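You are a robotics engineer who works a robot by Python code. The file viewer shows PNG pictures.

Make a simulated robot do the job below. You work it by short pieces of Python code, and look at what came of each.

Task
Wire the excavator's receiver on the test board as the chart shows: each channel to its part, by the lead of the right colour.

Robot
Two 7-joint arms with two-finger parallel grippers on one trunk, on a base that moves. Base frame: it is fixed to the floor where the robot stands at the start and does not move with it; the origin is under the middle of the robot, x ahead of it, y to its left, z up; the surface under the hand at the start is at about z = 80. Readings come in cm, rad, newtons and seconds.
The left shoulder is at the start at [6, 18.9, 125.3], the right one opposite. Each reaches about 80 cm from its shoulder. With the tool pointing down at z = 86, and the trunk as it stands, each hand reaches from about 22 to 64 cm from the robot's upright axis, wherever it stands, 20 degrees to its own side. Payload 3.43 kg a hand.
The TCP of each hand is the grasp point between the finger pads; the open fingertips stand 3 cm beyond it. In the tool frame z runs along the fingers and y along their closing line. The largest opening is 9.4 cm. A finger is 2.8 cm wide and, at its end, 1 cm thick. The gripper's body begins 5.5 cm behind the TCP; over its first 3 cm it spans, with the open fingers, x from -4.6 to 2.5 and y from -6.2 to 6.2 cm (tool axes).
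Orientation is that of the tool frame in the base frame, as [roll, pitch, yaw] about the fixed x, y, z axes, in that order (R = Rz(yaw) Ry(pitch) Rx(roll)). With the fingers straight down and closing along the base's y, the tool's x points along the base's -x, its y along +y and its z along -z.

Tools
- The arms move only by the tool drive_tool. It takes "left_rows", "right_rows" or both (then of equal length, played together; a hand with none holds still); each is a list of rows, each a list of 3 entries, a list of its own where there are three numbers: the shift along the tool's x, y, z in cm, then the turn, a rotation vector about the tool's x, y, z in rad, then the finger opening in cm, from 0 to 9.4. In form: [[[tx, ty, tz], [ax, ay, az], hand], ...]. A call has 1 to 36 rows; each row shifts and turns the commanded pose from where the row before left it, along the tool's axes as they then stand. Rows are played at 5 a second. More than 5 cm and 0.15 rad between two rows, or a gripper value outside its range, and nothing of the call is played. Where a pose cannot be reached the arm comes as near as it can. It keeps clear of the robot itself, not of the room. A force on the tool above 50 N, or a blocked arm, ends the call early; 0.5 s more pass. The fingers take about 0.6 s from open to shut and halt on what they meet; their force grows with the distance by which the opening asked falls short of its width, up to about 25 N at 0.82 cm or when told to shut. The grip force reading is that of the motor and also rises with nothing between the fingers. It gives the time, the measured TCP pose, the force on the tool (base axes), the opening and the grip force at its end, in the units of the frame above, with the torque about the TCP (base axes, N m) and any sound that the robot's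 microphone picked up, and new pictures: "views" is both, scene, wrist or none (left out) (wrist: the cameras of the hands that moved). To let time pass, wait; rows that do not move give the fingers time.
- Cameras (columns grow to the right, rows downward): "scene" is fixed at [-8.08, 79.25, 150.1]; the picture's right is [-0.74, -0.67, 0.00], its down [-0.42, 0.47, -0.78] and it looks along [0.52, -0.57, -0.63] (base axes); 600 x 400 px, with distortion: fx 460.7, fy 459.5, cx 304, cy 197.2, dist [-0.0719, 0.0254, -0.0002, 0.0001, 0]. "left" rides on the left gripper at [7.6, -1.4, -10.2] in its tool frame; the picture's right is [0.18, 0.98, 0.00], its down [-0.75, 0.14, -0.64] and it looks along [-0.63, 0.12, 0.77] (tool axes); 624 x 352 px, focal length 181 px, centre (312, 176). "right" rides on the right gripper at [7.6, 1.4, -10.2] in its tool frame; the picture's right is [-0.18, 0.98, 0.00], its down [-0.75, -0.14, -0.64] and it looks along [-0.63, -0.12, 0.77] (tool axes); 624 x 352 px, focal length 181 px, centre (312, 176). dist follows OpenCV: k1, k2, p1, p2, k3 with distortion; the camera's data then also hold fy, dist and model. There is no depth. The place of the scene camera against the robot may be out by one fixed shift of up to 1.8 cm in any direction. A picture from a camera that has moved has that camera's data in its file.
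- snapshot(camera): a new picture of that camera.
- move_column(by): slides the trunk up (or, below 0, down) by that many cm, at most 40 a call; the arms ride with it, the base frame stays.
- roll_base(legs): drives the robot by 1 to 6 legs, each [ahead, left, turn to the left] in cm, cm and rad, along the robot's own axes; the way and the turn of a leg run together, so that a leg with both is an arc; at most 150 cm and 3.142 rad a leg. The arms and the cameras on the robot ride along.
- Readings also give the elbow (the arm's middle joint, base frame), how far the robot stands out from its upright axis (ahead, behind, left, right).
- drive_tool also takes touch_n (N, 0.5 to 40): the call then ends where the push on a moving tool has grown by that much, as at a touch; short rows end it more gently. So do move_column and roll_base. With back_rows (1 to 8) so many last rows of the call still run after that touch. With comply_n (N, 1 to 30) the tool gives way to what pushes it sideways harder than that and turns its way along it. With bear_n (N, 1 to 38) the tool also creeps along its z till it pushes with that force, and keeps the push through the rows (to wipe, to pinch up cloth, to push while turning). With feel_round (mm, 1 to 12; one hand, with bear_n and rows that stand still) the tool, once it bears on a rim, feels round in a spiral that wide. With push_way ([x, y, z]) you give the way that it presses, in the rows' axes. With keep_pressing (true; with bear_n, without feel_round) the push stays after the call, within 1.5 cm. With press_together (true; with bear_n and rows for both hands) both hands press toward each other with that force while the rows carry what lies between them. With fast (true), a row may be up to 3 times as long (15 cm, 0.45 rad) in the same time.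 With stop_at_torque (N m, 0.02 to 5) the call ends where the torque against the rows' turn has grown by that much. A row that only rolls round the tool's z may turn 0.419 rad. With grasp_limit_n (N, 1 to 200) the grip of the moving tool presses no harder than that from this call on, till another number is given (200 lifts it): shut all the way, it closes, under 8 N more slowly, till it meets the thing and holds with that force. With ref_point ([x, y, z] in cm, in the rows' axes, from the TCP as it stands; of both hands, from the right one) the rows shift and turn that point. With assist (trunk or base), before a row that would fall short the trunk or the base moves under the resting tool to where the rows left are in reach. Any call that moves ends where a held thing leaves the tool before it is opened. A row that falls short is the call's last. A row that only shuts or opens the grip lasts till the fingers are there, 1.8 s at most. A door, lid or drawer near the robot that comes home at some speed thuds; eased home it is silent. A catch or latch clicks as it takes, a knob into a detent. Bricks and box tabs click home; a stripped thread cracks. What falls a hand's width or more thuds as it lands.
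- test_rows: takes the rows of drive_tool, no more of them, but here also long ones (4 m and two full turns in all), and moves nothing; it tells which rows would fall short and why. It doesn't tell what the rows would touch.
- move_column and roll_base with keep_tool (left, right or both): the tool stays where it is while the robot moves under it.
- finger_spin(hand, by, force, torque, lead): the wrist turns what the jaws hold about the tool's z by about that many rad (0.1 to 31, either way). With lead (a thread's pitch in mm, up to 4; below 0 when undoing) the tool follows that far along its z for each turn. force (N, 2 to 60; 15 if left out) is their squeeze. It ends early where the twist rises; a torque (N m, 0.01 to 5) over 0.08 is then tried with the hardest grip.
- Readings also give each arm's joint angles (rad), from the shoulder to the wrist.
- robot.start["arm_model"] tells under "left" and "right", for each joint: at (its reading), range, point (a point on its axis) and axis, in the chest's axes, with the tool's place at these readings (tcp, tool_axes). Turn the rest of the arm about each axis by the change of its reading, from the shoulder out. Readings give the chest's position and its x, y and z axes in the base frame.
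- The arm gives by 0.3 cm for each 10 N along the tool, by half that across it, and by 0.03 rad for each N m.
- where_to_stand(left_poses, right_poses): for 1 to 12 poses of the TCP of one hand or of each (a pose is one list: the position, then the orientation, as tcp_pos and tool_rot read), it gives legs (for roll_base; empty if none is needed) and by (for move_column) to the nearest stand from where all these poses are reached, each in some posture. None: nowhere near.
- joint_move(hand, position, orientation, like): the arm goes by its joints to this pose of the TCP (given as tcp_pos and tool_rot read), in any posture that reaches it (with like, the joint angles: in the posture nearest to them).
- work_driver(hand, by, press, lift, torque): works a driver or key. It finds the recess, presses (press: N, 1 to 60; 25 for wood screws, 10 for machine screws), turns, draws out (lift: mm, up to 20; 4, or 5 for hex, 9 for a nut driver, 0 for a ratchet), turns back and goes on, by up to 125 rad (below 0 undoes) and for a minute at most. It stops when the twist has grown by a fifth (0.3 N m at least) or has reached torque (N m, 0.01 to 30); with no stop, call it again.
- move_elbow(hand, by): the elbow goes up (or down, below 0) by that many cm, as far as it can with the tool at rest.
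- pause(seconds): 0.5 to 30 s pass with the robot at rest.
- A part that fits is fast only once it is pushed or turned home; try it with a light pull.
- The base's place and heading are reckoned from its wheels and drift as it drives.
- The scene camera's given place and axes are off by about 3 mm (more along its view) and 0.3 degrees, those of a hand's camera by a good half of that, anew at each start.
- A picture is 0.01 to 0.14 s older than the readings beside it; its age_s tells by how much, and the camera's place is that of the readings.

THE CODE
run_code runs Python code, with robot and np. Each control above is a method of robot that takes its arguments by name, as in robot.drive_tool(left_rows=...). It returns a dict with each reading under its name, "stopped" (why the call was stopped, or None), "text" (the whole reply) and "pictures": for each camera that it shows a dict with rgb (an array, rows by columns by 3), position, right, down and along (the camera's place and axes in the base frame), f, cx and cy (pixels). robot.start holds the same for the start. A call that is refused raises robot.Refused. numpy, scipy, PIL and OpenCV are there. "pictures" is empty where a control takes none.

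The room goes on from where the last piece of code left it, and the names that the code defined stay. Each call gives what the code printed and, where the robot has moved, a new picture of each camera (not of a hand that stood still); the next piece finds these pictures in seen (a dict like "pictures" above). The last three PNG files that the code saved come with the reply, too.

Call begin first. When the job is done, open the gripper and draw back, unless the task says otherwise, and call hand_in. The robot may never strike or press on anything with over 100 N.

Request:
begin()

```text
The code runs in /workdir/runs/start0.
t: 0.0
left_tcp_pos: [38.35, 15.83, 114.3]
left_tool_rot: [-3.141, -0.001, 3.142]
left_force: [0.2, 0.1, 0.3]
left_torque: [0.05, 0.03, 0.01]
left_gripper_width: 9.41
left_gripper_force: 0.0
left_joint angles: [-0.093, 0.164, 0.284, 2.018, 0.0, 0.675, 0.091]
left_elbow: [18.84, 17.59, 153.96]
right_tcp_pos: [32.54, -13.15, 113.23]
right_tool_rot: [3.141, -0.002, -3.141]
right_force: [0.3, -0.6, 0.3]
right_torque: [0.02, 0.01, -0.03]
right_gripper_width: 9.38
right_gripper_force: 0.1
right_joint angles: [-0.218, 0.056, 0.298, 2.224, 0.0, 0.564, 0.218]
right_elbow: [15.32, -16.51, 154.94]
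trunk travel left (down, up): [-82.5, 16.5]
robot x, y, heading: [0.34, 0.02, -0.002]
stands out: [42.8, 23.0, 26.0, 26.7]
chest position: [0.17, -0.01, 125.24]
chest axes: [[1.0, 0.0, -0.001], [0.0, 1.0, -0.0001], [0.001, 0.0001, 1.0]]
at 0 s; pictures: scene, right, left
```

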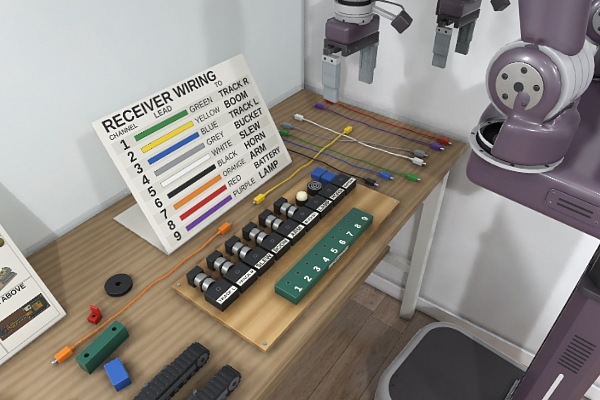

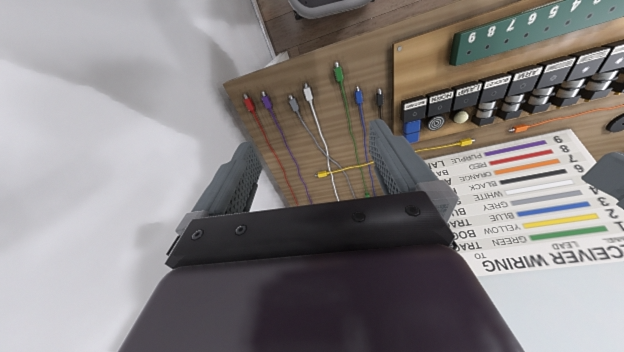

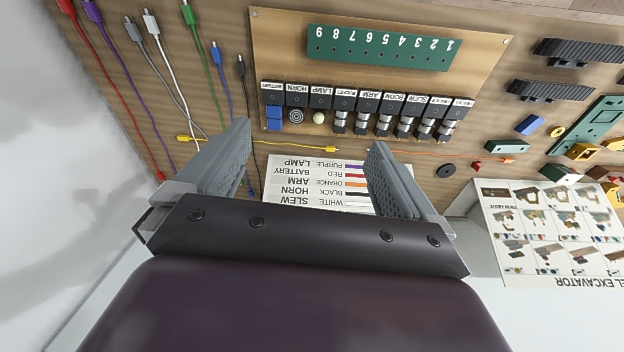

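```python
from PIL import Image
import cv2
print(robot.start.keys())
P=robot.start['pictures']
for k,v in P.items():
    print(k,{a:b for a,b in v.items() if a!='rgb'})
def up(p,name,box=None,s=3):
    im=Image.fromarray(p['rgb'])
    if box: im=im.crop(box)
    im=im.resize((int(im.width*s),int(im.height*s)),Image.LANCZOS)
    im.save(name)
up(P['scene'],'a.png',(40,40,480,400),3.5)
up(P['left'],'b.png',(0,0,624,230),3)
up(P['right'],'c.png',(200,0,624,280),3.5)
print(robot.start['arm_model'])
```

```text
dict_keys(['stopped', 'text', 't', 'left_tcp_pos', 'left_tool_rot', 'left_force', 'left_torque', 'left_gripper_width', 'left_gripper_force', 'left_joint angles', 'left_elbow', 'right_tcp_pos', 'right_tool_rot', 'right_force', 'right_torque', 'right_gripper_width', 'right_gripper_force', 'right_joint angles', 'right_elbow', 'trunk travel left (down, up)', 'robot x, y, heading', 'stands out', 'chest position', 'chest axes', 'pictures', 'arm_model'])
scene {'position': array([ -8.08,  79.25, 150.1 ]), 'right': array([-0.7395, -0.6732,  0.    ]), 'down': array([-0.4238,  0.4655, -0.777 ]), 'along': array([ 0.523 , -0.5746, -0.6295]), 'f': 460.7, 'cx': 304.0, 'cy': 197.2, 'fy': 459.5, 'dist': array([-0.0719,  0.0254, -0.0002,  0.0001,  0.    ]), 'model': 'radial', 'age_s': 0.103}
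right {'position': array([ 24.94, -11.65, 123.63]), 'right': array([ 1.847e-01,  9.828e-01, -1.000e-04]), 'down': array([ 0.7535, -0.1416,  0.642 ]), 'along': array([ 0.6309, -0.1187, -0.7667]), 'f': 181.4, 'cx': 312.0, 'cy': 176.0, 'age_s': 0.023}
left {'position': array([ 30.57,  14.6 , 124.45]), 'right': array([-0.1836,  0.983 , -0.0015]), 'down': array([0.7541, 0.1418, 0.6413]), 'along': array([ 0.6305,  0.1166, -0.7673]), 'f': 181.4, 'cx': 312.0, 'cy': 176.0, 'age_s': 0.037}
{'left': {'at': [-0.09233, 0.16476, 0.28379, 2.01743, 0.00087, 0.67474, 0.09163], 'range': [[-2.25147, 2.25147], [-0.31416, 2.70526], [-0.45379, 1.65806], [0.03491, 2.56563], [-2.86234, 2.86234], [-2.00713, 0.95993], [-3.00197, 3.00197]], 'point': [[5.88, 18.87, -9.95], [5.87, 18.87, 0.05], [8.45, 18.63, 15.71], [18.4, 17.71, 28.52], [26.49, 16.96, 23.95], [37.96, 15.9, 9.61], [37.97, 15.9, 2.61]], 'axis': [[-0.001, -0.0001, 1.0], [0.0923, 0.9957, 0.0002], [0.0923, 0.9957, 0.0002], [0.0923, 0.9957, 0.0002], [-0.6235, 0.0576, 0.7797], [0.0916, 0.9958, -0.0003], [-0.0019, 0.0005, 1.0]], 'slides': [False, False, False, False, False, False, False], 'tcp': [38.0, 15.89, -10.89], 'tool_axes': [[-1.0, 0.0002, -0.0019], [0.0002, 1.0, -0.0005], [0.0019, -0.0005, -1.0]]}, 'right': {'at': [-0.21817, 0.05533, 0.29828, 2.22355, -0.00017, 0.56461, 0.21834], 'range': [[-2.25147, 2.25147], [-0.31416, 2.70526], [-0.45379, 1.65806], [0.03491, 2.56563], [-2.86234, 2.86234], [-2.00713, 0.95993], [-3.00197, 3.00197]], 'point': [[5.88, -18.89, -9.96], [5.87, -18.89, 0.04], [6.71, -18.7, 15.9], [15.24, -16.81, 29.6], [22.63, -15.17, 24.15], [32.25, -13.04, 8.62], [32.26, -13.04, 1.62]], 'axis': [[0.001, 0.0001, -1.0], [-0.2164, 0.9763, -0.0002], [-0.2164, 0.9763, -0.0002], [-0.2164, 0.9763, -0.0002], [0.5233, 0.1159,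 -0.8443], [-0.2165, 0.9763, -0.0002], [0.0011, 0.0, -1.0]], 'slides': [False, False, False, False, False, False, False], 'tcp': [32.27, -13.04, -11.88], 'tool_axes': [[-1.0, 0.0, -0.0011], [0.0, 1.0, 0.0], [0.0011, 0.0, -1.0]]}}
at 0 s; pictures: a.png, b.png, c.png
```

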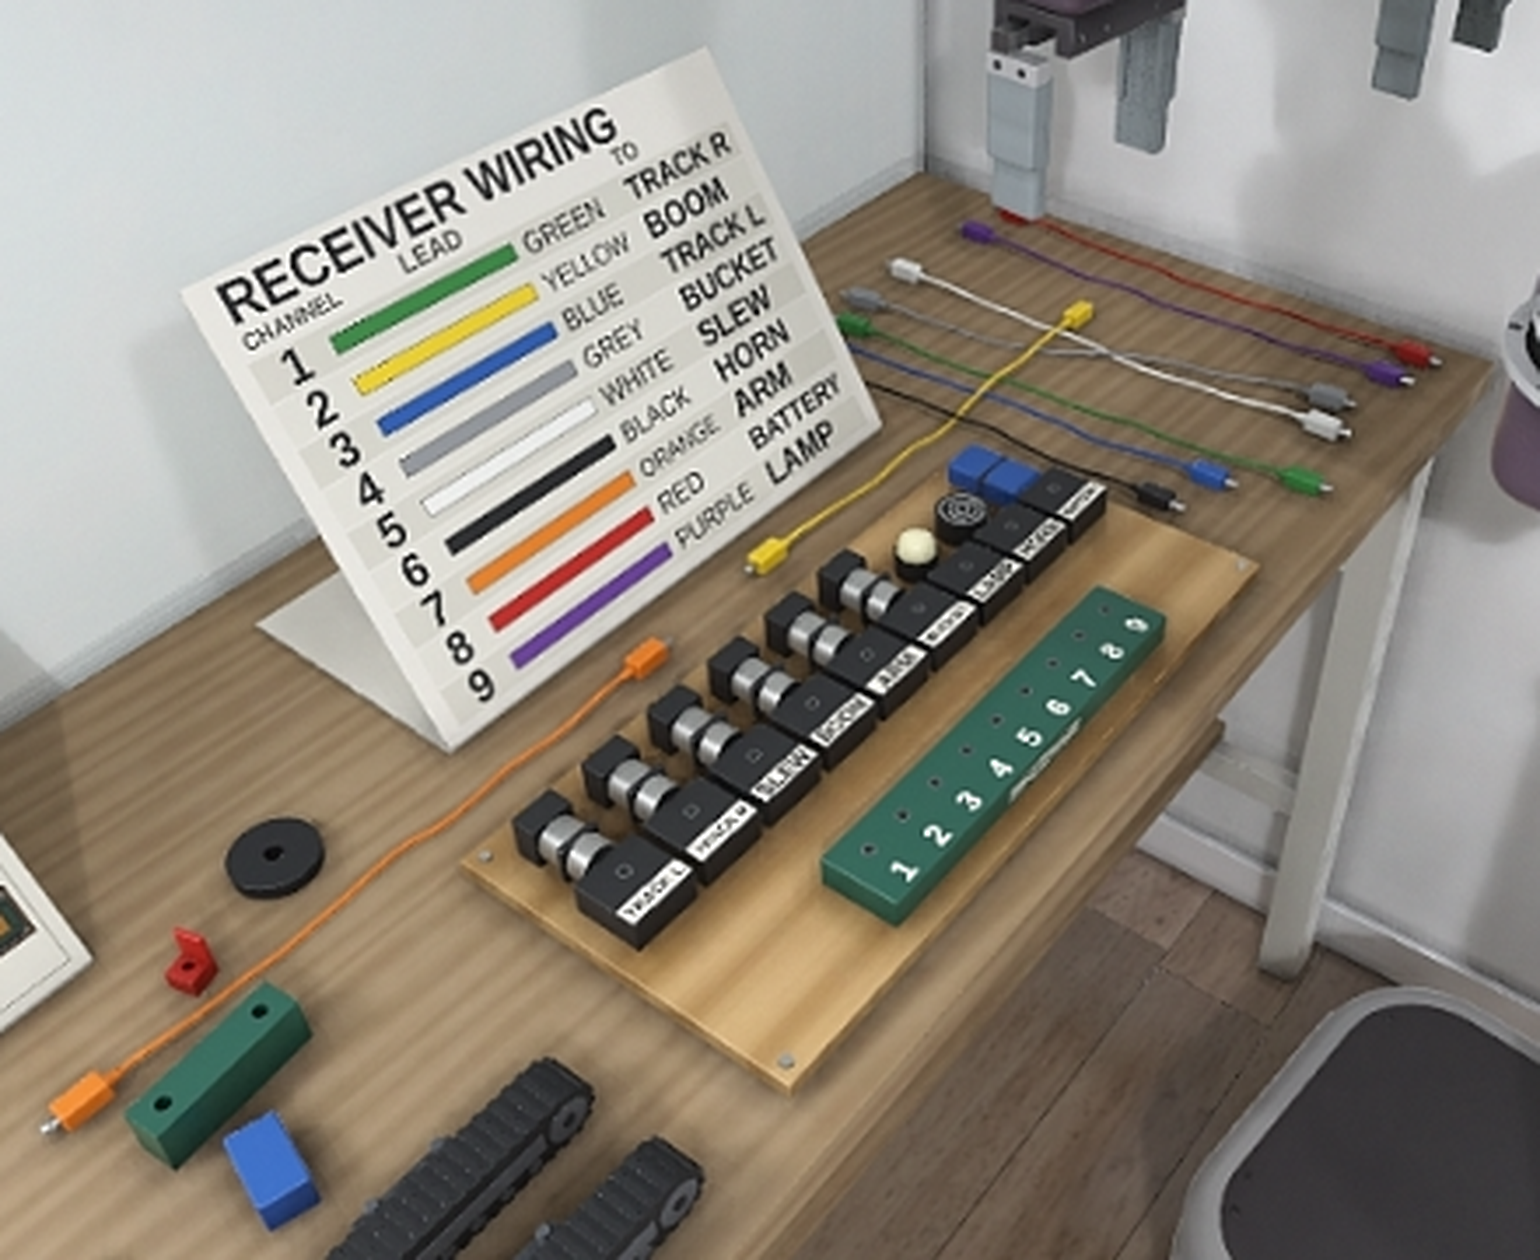

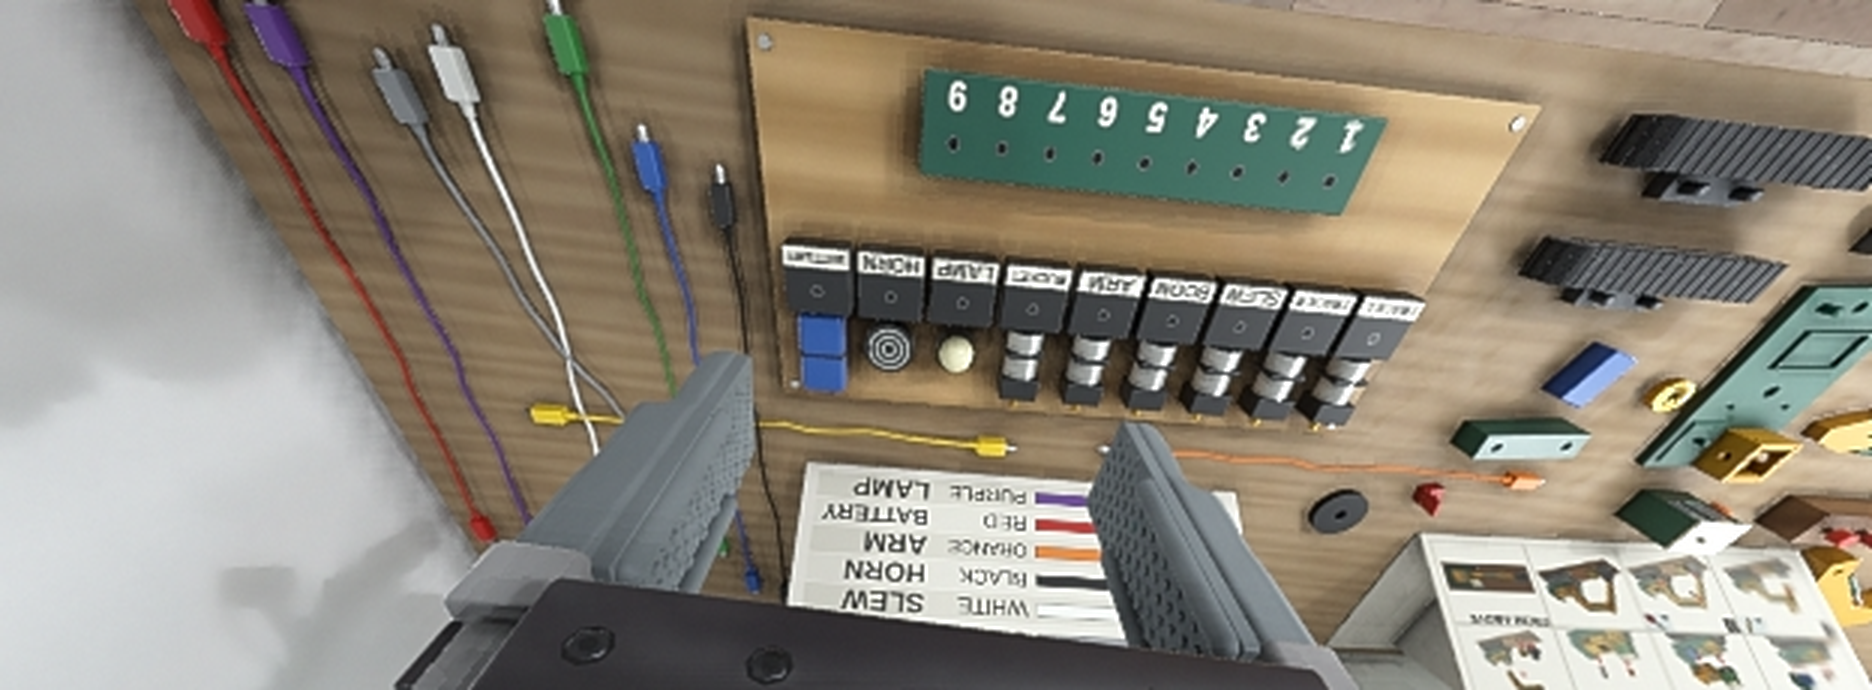

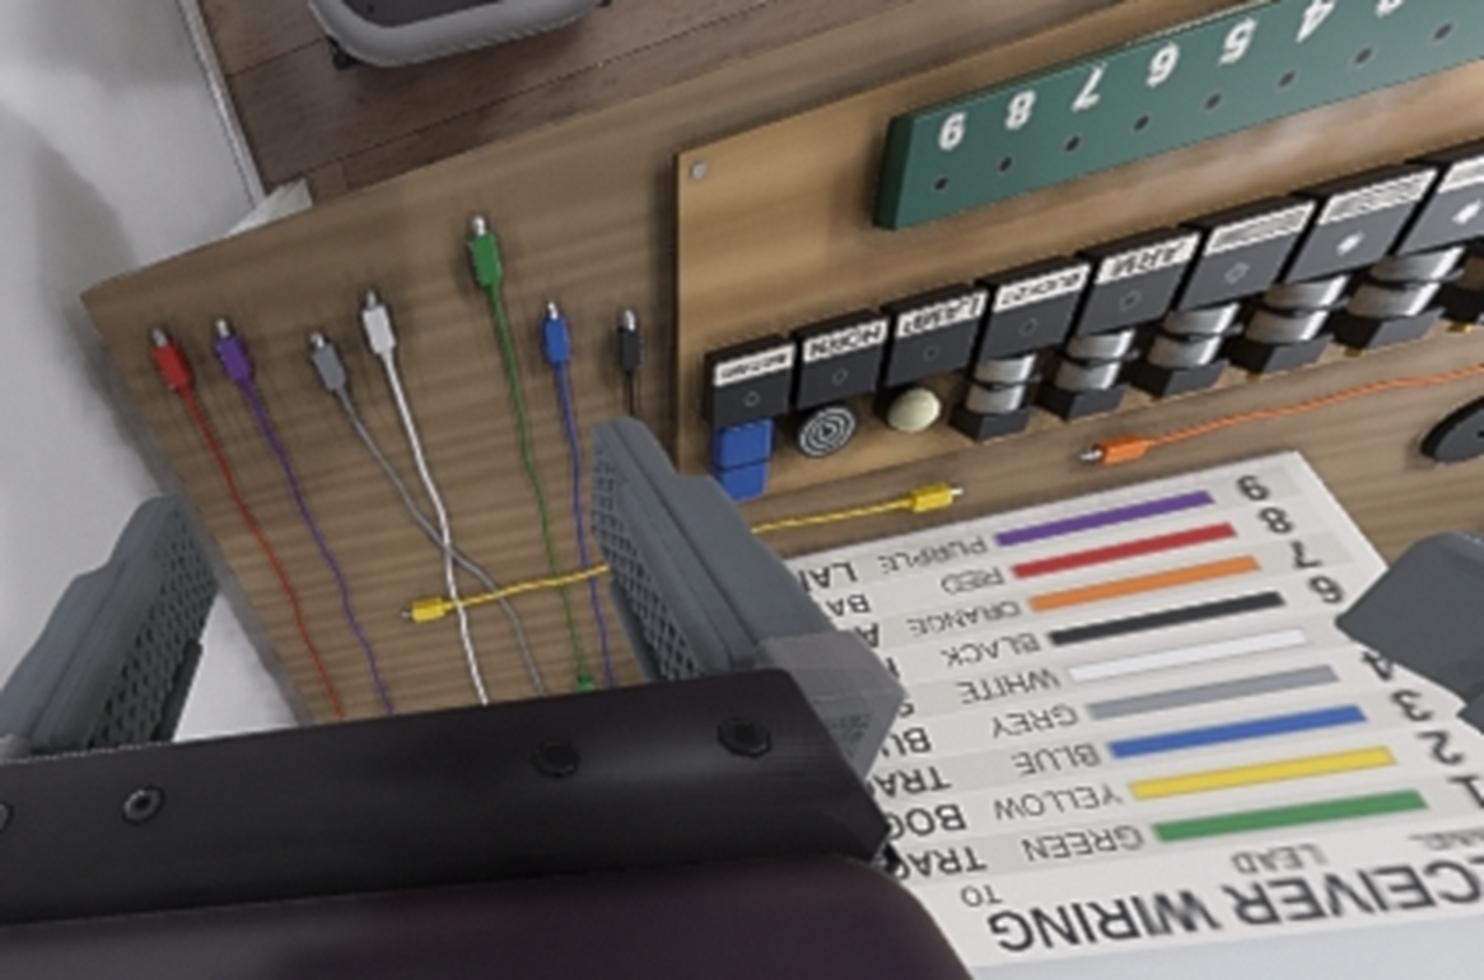

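```python
import time
from scipy.spatial.transform import Rotation as Rot
np.set_printoptions(precision=2,suppress=True,linewidth=160)
def ray(p,u,v):
    x=(u-p['cx'])/p['f']; y=(v-p['cy'])/p.get('fy',p['f'])
    if 'dist' in p and p['dist'] is not None:
        K=np.array([[p['f'],0,p['cx']],[0,p.get('fy',p['f']),p['cy']],[0,0,1]])
        x,y=cv2.undistortPoints(np.array([[[u,v]]],float),K,np.array(p['dist'],float))[0,0]
    d=x*np.array(p['right'])+y*np.array(p['down'])+np.array(p['along'])
    return np.array(p['position'],float),d/np.linalg.norm(d)
def proj(p,X):
    X=np.asarray(X,float)
    d=X-np.array(p['position'])
    z=d@np.array(p['along']); x=d@np.array(p['right'])/z; y=d@np.array(p['down'])/z
    if 'dist' in p and p['dist'] is not None:
        k1,k2,p1,p2,k3=p['dist']; r2=x*x+y*y
        c=1+k1*r2+k2*r2*r2+k3*r2**3
        x,y=x*c+2*p1*x*y+p2*(r2+2*x*x), y*c+p1*(r2+2*y*y)+2*p2*x*y
    return np.stack([x*p['f']+p['cx'],y*p.get('fy',p['f'])+p['cy']],-1)
def onz(p,u,v,z):
    o,d=ray(p,u,v); return o+d*(z-o[2])/d[2]
def tri(obs):
    A=np.zeros((3,3)); b=np.zeros(3)
    for p,u,v in obs:
        o,d=ray(p,u,v); M=np.eye(3)-np.outer(d,d); A+=M; b+=M@o
    X=np.linalg.solve(A,b)
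    return X,[np.round(proj(p,X)-[u,v],1) for p,u,v in obs]
def ortho(p,z,xr,yr,s=20):
    # picture: up=+x, left=+y
    xs=np.arange(xr[1],xr[0],-1/s); ys=np.arange(yr[1],yr[0],-1/s)
    Xg,Yg=np.meshgrid(xs,ys,indexing='ij')
    W=np.stack([Xg,Yg,np.full_like(Xg,z)],-1)
    uv=proj(p,W).astype(np.float32)
    im=cv2.remap(p['rgb'],uv[...,0],uv[...,1],cv2.INTER_CUBIC)
    return im
def grid(im,xr,yr,s,step=5):
    im=im.copy()
    for x in np.arange(np.ceil(xr[0]/step)*step,xr[1],step):
        r=int(round((xr[1]-x)*s)); ov=im.copy(); cv2.line(ov,(0,r),(im.shape[1],r),(0,255,255),1); im=cv2.addWeighted(ov,.35,im,.65,0); cv2.putText(im,'%g'%x,(2,r-2),0,0.45,(255,0,255),1)
    for y in np.arange(np.ceil(yr[0]/step)*step,yr[1],step):
        c=int(round((yr[1]-y)*s)); ov=im.copy(); cv2.line(ov,(c,0),(c,im.shape[0]),(0,255,255),1); im=cv2.addWeighted(ov,.35,im,.65,0); cv2.putText(im,'%g'%y,(c+2,12),0,0.45,(255,0,255),1)
    return im
S,L,R=P['scene'],P['left'],P['right']
def sp(x,y): return (S,40+(x+.5)/3.5-.5,40+(y+.5)/3.5-.5)
def lp(x,y): return (L,(x+.5)/3-.5,(y+.5)/3-.5)
def rp(x,y): return (R,200+(x+.5)/3.5-.5,(y+.5)/3.5-.5)
for n,o in dict(ch9=[sp(1103,609),lp(954,144),rp(940,184)],ch5=[sp(996,720),lp(1144,163),rp(1213,102)],ch1=[sp(869,849),lp(1329,181)],
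   bat=[sp(1053,489),lp(817,291),rp(751,398)],arm=[sp(867,655),lp(1103,314),rp(1130,299)],tl=[sp(624,871),lp(1373,338)],
   screw=[sp(1241,565),lp(765,42),rp(698,170)],green=[sp(1303,481),lp(566,44),rp(485,256)],yel=[sp(768,556),lp(992,447),rp(932,497)]).items():
    print(n,*tri(o), tri(o[1:])[0] if len(o)>2 else '')
xr=(20,90);yr=(-40,75)
Image.fromarray(grid(ortho(S,80.5,xr,yr,14),xr,yr,14)).save('a.png')
Image.fromarray(grid(ortho(L,80.5,xr,yr,14),xr,yr,14)).save('b.png')
Image.fromarray(grid(ortho(R,80.5,xr,yr,14),xr,yr,14)).save('c.png')
```

```text
ch9 [34.07 15.9  84.06] [array([2. , 1.7]), array([-1.9,  2.8]), array([ 2.8, -0.1])] [33.94 16.13 83.11]
ch5 [32.84 27.73 84.03] [array([1.8, 1.4]), array([-2. ,  2.7]), array([ 3.3, -0.9])] [32.72 28.1  83.26]
ch1 [31.44 39.73 84.46] [array([1.9, 0.8]), array([-0. ,  2.2])] 
bat [44.24  8.14 83.88] [array([1.9, 1.9]), array([-0.9,  2. ]), array([1.4, 0.6])] [44.19  8.16 83.18]
arm [42.08 28.74 83.9 ] [array([1.9, 2. ]), array([-1.6,  2.2]), array([ 2.7, -0.1])] [42.11 29.2  82.95]
tl [39.81 49.43 84.31] [array([2. , 1.3]), array([0., 2.])] 
screw [31.42  4.17 82.02] [array([1.7, 1.3]), array([-1.5,  2.7]), array([ 2. , -0.2])] [31.26  4.17 81.17]
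green [33.64 -7.47 81.5 ] [array([2.1, 1.2]), array([-0.9,  2.5]), array([1.6, 0.6])] [33.46 -7.68 80.71]
yel [55.95 24.18 81.2 ] [array([1.3, 1.9]), array([-1. ,  1.2]), array([1.3, 0.4])] [56.21 24.53 80.29]
at 0 s; pictures: a.png, b.png, c.png
```

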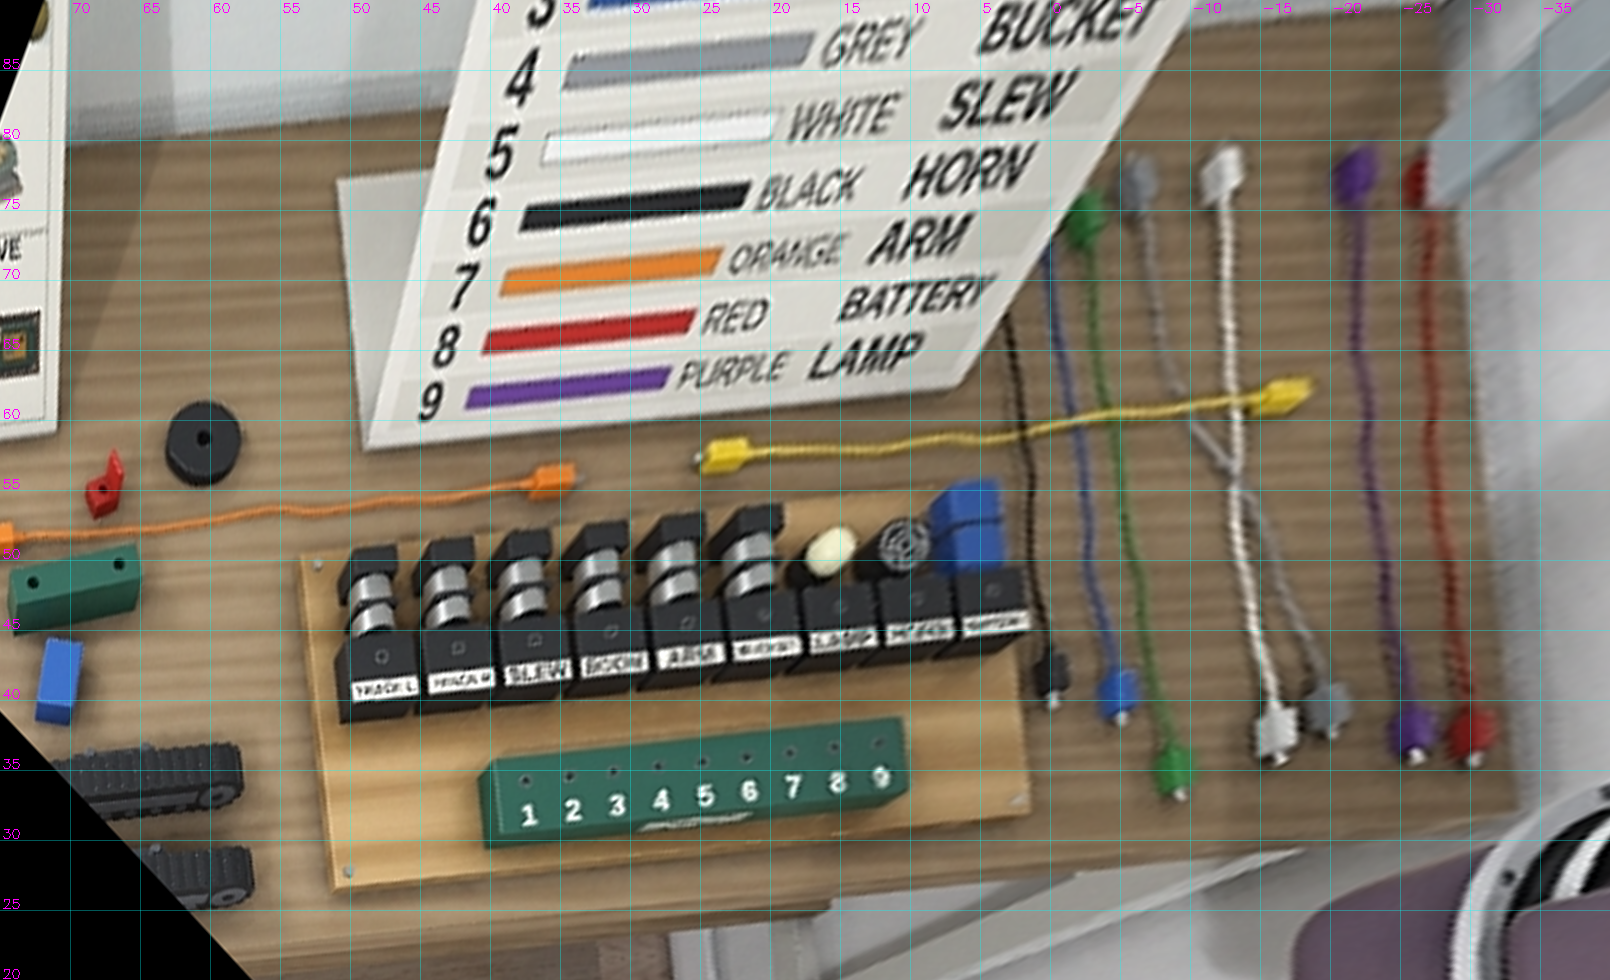

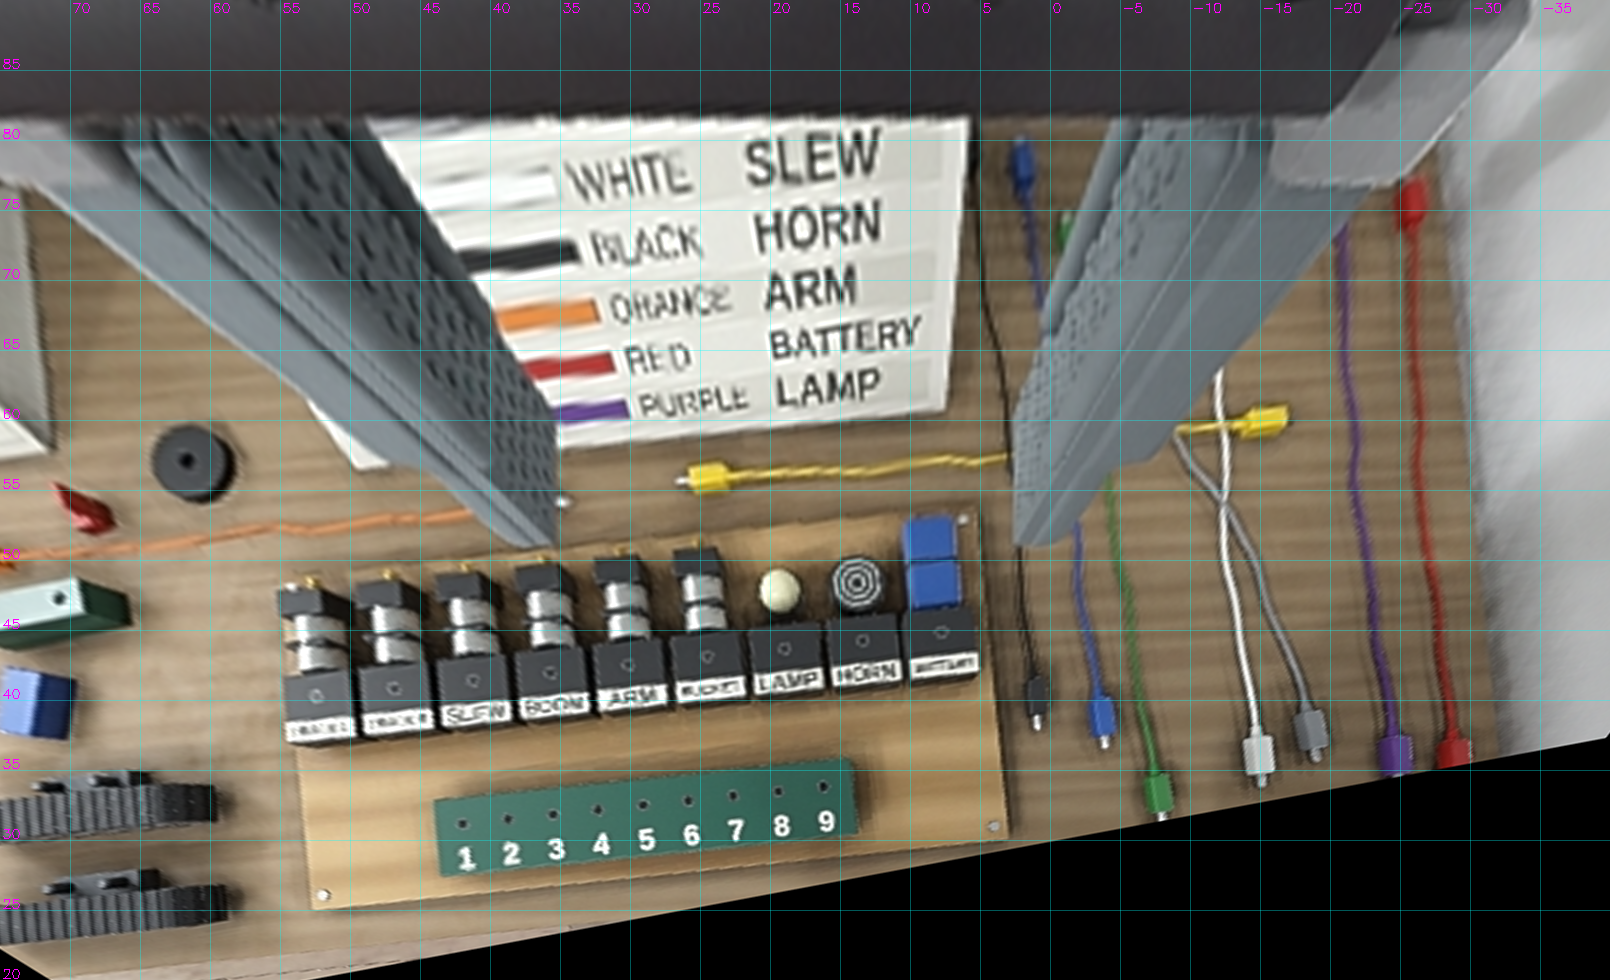

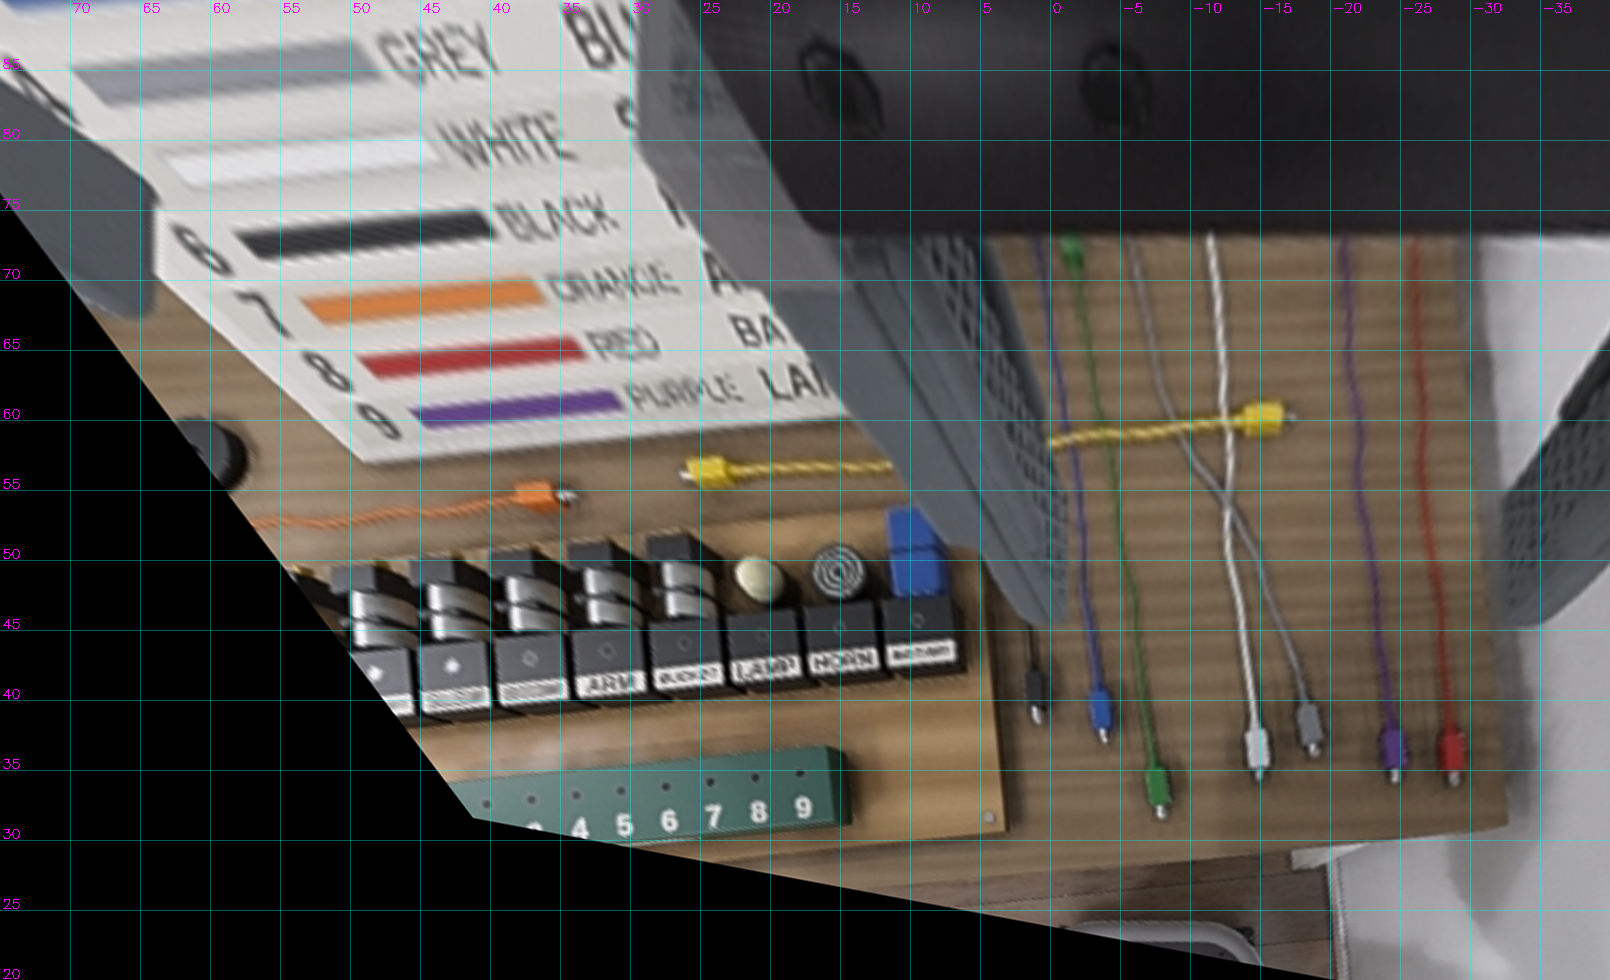

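```python
# walls, chart
for uv in [(268,195),(185,5)]: print('skirting',onz(*rp(*uv),0))
print('table corner',onz(*rp(80,292),80), onz(*sp(1495,360),80.9), onz(*sp(922,172),80.9))
print('skirt scene',onz(*sp(1140,845),1),onz(*sp(1400,985),1))
print('chart bottom',onz(*sp(450,750),80.9),onz(*sp(882,425),80.9),onz(*rp(1297,452),80.2),onz(*lp(806,463),80.2))
print('chart TL',tri([sp(182,292),(R,624+60,250)]))
AM=robot.start['arm_model']
state=dict(robot.start)
def upd(r):
    for k,v in r.items():
        if k not in('pictures','text'): state[k]=v
    return r
def rpy2R(r): return Rot.from_euler('xyz',r).as_matrix()
def R2rpy(M): return Rot.from_matrix(M).as_euler('xyz')
def pose(h,st=None):
    st=st or state
    return np.array(st[h+'_tcp_pos'],float),rpy2R(st[h+'_tool_rot'])
def fk(h,q,chest=None,full=False):
    m=AM[h]; Rr=np.eye(3); t=np.zeros(3); pts=[]; axs=[]
    for i in range(7):
        a=np.array(m['axis'][i]); a=a/np.linalg.norm(a); p=np.array(m['point'][i])
        pts.append(Rr@p+t); axs.append(Rr@a)
        Ri=Rot.from_rotvec(a*(q[i]-m['at'][i])).as_matrix()
        t=Rr@(p-Ri@p)+t; Rr=Rr@Ri
    c=np.array(state['chest position'] if chest is None else chest); C=np.array(state['chest axes']).T
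    pos=C@(Rr@np.array(m['tcp'])+t)+c; Rt=C@Rr@np.array(m['tool_axes']).T
    if full: return pos,Rt,np.array(pts)@C.T+c,np.array(axs)@C.T
    return pos,Rt
print(fk('left',state['left_joint angles']),pose('left'))
def ik(h,pos,Rt,q0,chest=None,it=80,marg=0.03):
    rg=np.array(AM[h]['range']); q=np.clip(np.array(q0,float),rg[:,0]+marg,rg[:,1]-marg)
    for k in range(it):
        p,Rr,pts,axs=fk(h,q,chest,True)
        e=np.r_[(pos-p)/20,Rot.from_matrix(Rt@Rr.T).as_rotvec()]
        if np.linalg.norm(e)<1e-3: break
        J=np.r_[np.cross(axs,p-pts).T/20,axs.T]
        act=np.ones(7,bool)
        for _ in range(3):
            Ja=J*act
            dq=Ja.T@np.linalg.solve(Ja@Ja.T+0.003*np.eye(6),e)
            bad=((q<=rg[:,0]+marg+1e-6)&(dq<0))|((q>=rg[:,1]-marg-1e-6)&(dq>0))
            if not bad.any(): break
            act&=~bad
        dq*=min(1,0.4/(np.abs(dq).max()+1e-9))
        q=np.clip(q+dq,rg[:,0]+marg,rg[:,1]-marg)
    return q,np.linalg.norm(e)
def toolR(z,x):
    z=np.array(z,float); z/=np.linalg.norm(z); x=np.array(x,float); x-=z*(x@z); x/=np.linalg.norm(x)
    return np.stack([x,np.cross(z,x),z],1)
def tiltR(az,tilt,cam_top=True):
    # fingers point to azimuth az (deg), tilt deg from straight down
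    a=np.radians(az); t=np.radians(tilt); d=np.array([np.cos(a),np.sin(a),0])
    z=d*np.sin(t)+np.array([0,0,-np.cos(t)]); x=d*np.cos(t)+np.array([0,0,np.sin(t)])
    return toolR(z,x if cam_top else -x)
def mkrows(p0,R0,wps,g,dl=3.0,da=0.12):
    rows=[]
    for wp in wps:
        p1,R1=wp[0],wp[1]
        if len(wp)>2 and wp[2] is not None: g=wp[2]
        p1=np.array(p1,float)
        rv=Rot.from_matrix(R0.T@R1).as_rotvec()
        n=max(1,int(np.ceil(max(np.linalg.norm(p1-p0)/dl,np.linalg.norm(rv)/da)-1e-6)))
        Rc=R0.copy()
        for i in range(n):
            rows.append([list(map(float,Rc.T@(p1-p0)/n)),list(map(float,rv/n)),float(g)])
            Rc=Rc@Rot.from_rotvec(rv/n).as_matrix()
        p0,R0=p1,R1
    return rows
grip={'left':9.4,'right':9.4}
def brief(r,h):
    print(h,'t%.0f'%r['t'],'stop:',r['stopped'],'pos',np.array(r[h+'_tcp_pos']),'F',np.array(r[h+'_force']),'w',r[h+'_gripper_width'],r[h+'_gripper_force'],'q',np.array(r[h+'_joint angles']))
def go(h,wps,dl=3.0,da=0.12,quiet=False,**kw):
    p0,R0=pose(h)
    rows=mkrows(p0,R0,wps,grip[h],dl,da)
    while rows:
        ch,rows=rows[:36],rows[36:]
        r=upd(robot.drive_tool(**{h+'_rows':ch},**kw)); grip[h]=ch[-1][2]
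        if r['stopped']: break
    err=np.array(wps[-1][0])-pose(h)[0]; ea=np.linalg.norm(Rot.from_matrix(pose(h)[1].T@wps[-1][1]).as_rotvec())
    if not quiet: brief(r,h)
    if r['stopped'] or np.linalg.norm(err)>0.4 or ea>0.03: print('  ERR',err,round(ea,3), r['text'][:300] if not r['stopped'] else r['stopped'])
    return r
def test(h,wps):
    p0,R0=pose(h)
    rows=mkrows(p0,R0,wps,grip[h],400,3.2)
    r=robot.test_rows(**{h+'_rows':rows}); print(r['text']); return r
def snap(c):
    r=robot.snapshot(camera=c); upd(r); return r['pictures'][c]
r=test('left',[([42,30,98],tiltR(0,0,False))]); print(r.keys())
r=robot.snapshot(camera='left'); print(r['text'],r.keys())
up(S,'a.png',(300,0,500,130),7)
```

```text
skirting [ 34.61 -34.27   0.  ]
skirting [ 11.   -38.82   0.  ]
table corner [ 31.06 -32.8   80.  ] [ 31.95 -33.13  80.9 ] [ 88.99 -26.92  80.9 ]
skirt scene [ 58.86 -32.65   1.  ] [ 25.11 -35.61   1.  ]
chart bottom [57.66 49.06 80.9 ] [62.07  7.03 80.9 ] [57.38 49.6  80.2 ] [61.12  7.41 80.2 ]
chart TL (array([ 70.36,  51.15, 107.15]), [array([1.9, 4.5]), array([3.9, 5.1])])
(array([ 38.13,  15.87, 114.32]), array([[-1.,  0.,  0.],
       [ 0.,  1., -0.],
       [-0., -0., -1.]])) (array([ 38.35,  15.83, 114.3 ]), array([[-1., -0., -0.],
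       [-0.,  1., -0.],
       [ 0., -0., -1.]]))
every row is in reach
dict_keys(['stopped', 'text', 'every row is in reach', 'pictures'])
taken dict_keys(['stopped', 'text', 'taken', 'pictures'])
at 0 s; pictures: scene, a.png
```

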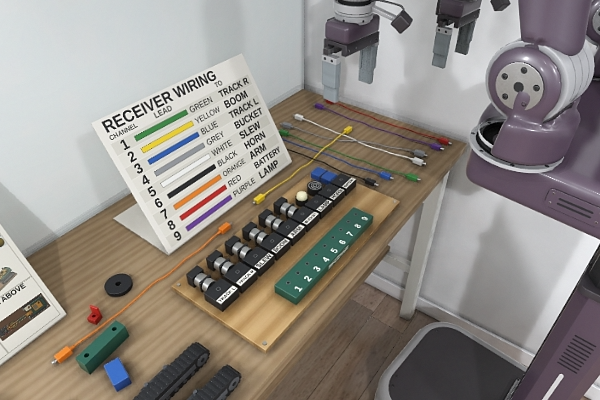

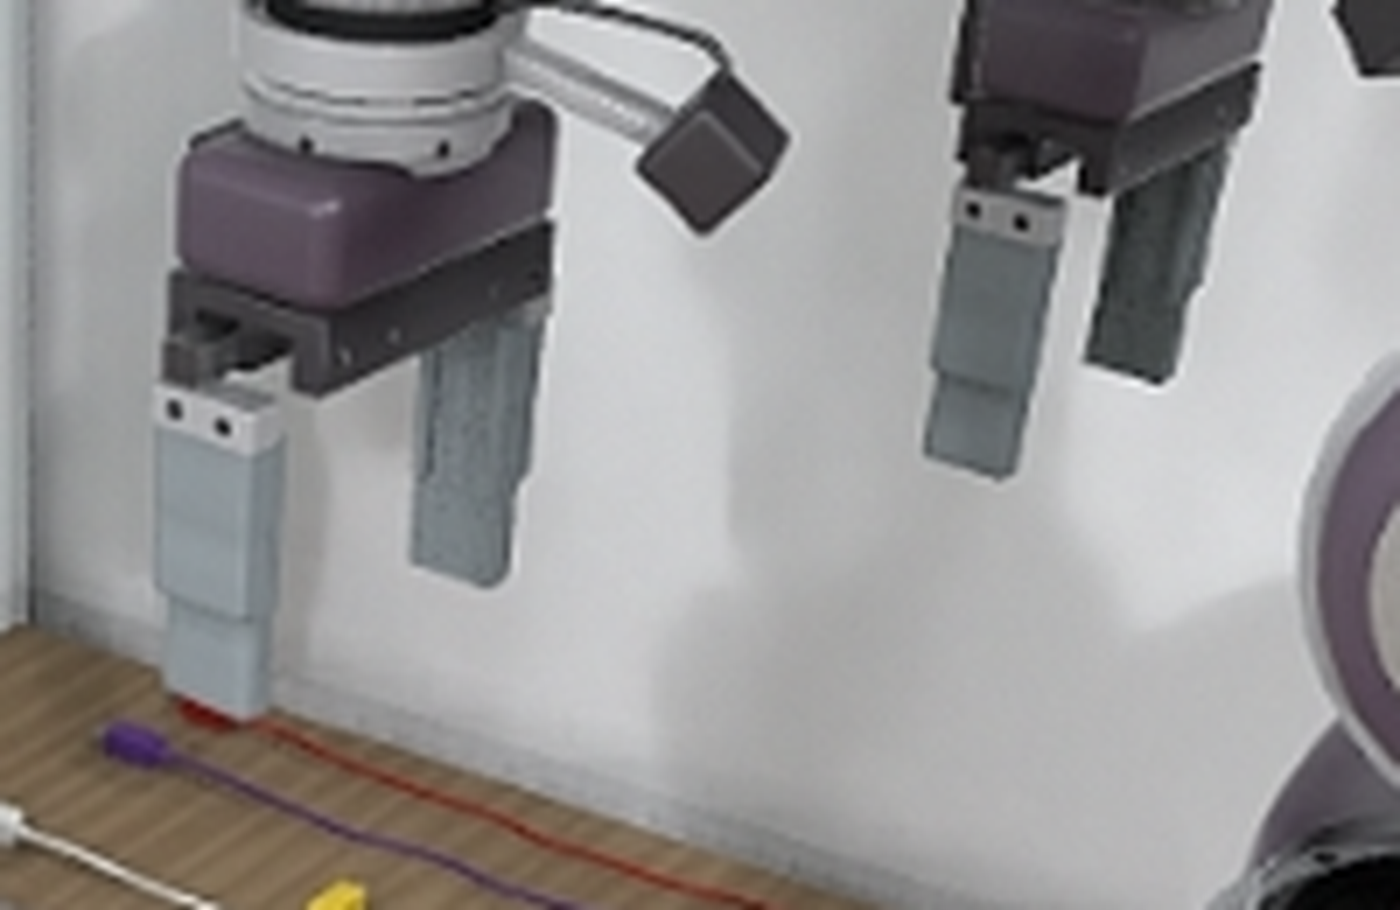

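```python
RD=tiltR(0,0,False)
sv=[]
for (x,y,z,az) in [(38,12,92,0),(37,24,92,0),(36,36,92,0),(35,47,92,0)]:
    r=go('left',[([x,y,z],tiltR(az,0,False))],views='wrist')
    p=snap('left'); p['tcp']=pose('left'); sv.append(p)
print(r['text'])
def mont(ims,name,cols=2):
    h=max(i.shape[0] for i in ims); w=max(i.shape[1] for i in ims); rows=(len(ims)+cols-1)//cols
    M=np.zeros((h*rows,w*cols,3),np.uint8)
    for k,i in enumerate(ims): M[(k//cols)*h:(k//cols)*h+i.shape[0],(k%cols)*w:(k%cols)*w+i.shape[1]]=i
    Image.fromarray(M).save(name)
def big(p,box=None,s=3):
    im=Image.fromarray(p['rgb'])
    if box: im=im.crop(box)
    return np.array(im.resize((int(im.width*s),int(im.height*s)),Image.LANCZOS))
mont([big(p,(0,0,624,200),2.5) for p in sv[:2]],'a.png',1)
mont([big(p,(0,0,624,200),2.5) for p in sv[2:]],'b.png',1)
```

```text
left t3 stop: None pos [37.78 12.11 91.89] F [ 0.4 -0.3  0.4] w 9.41 0.1 q [-0.21  0.69  0.57  1.78  0.01  0.1   0.2 ]
left t4 stop: None pos [36.97 23.94 91.99] F [-0.2  0.3  0. ] w 9.41 0.0 q [ 0.16  0.67  0.59  1.81  0.02  0.07 -0.18]
left t6 stop: None pos [36.1  35.84 92.13] F [ 0.   0.8 -0.5] w 9.41 0.1 q [ 0.52  0.71  0.55  1.72  0.02  0.15 -0.53]
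left t8 stop: None pos [35.12 47.16 92.14] F [ 0.5 -0.4  1.7] w 9.41 0.1 q [ 0.77  0.84  0.45  1.51  0.    0.34 -0.78]
t: 7.5
left_tcp_pos: [35.12, 47.16, 92.14]
left_tool_rot: [-3.141, 0.0, 3.14]
left_force: [0.5, -0.4, 1.7]
left_torque: [-0.04, 0.01, -0.02]
left_gripper_width: 9.41
left_gripper_force: 0.1
left_joint angles: [0.773, 0.836, 0.449, 1.515, 0.002, 0.34, -0.777]
left_elbow: [26.24, 38.53, 136.75]
right_tcp_pos: [32.49, -12.95, 113.33]
right_tool_rot: [3.141, -0.002, -3.141]
right_force: [-0.3, -0.4, 0.5]
right_torque: [-0.02, -0.01, 0.0]
right_gripper_width: 9.38
right_gripper_force: 0.2
right_joint angles: [-0.216, 0.054, 0.298, 2.225, 0.002, 0.565, 0.216]
right_elbow: [15.48, -16.52, 154.93]
left joints allow a turn about the tool's z of: [2.094, -3.665]
trunk travel left (down, up): [-82.5, 16.5]
robot x, y, heading: [0.34, 0.02, -0.002]
stands out: [40.3, 23.0, 53.4, 26.6]
chest position: [0.09, 0.02, 125.36]
chest axes: [[1.0, 0.0, -0.0012], [0.0, 1.0, -0.0011], [0.0012, 0.0011, 1.0]]
at 7 s; pictures: scene, left, a.png, b.png
```

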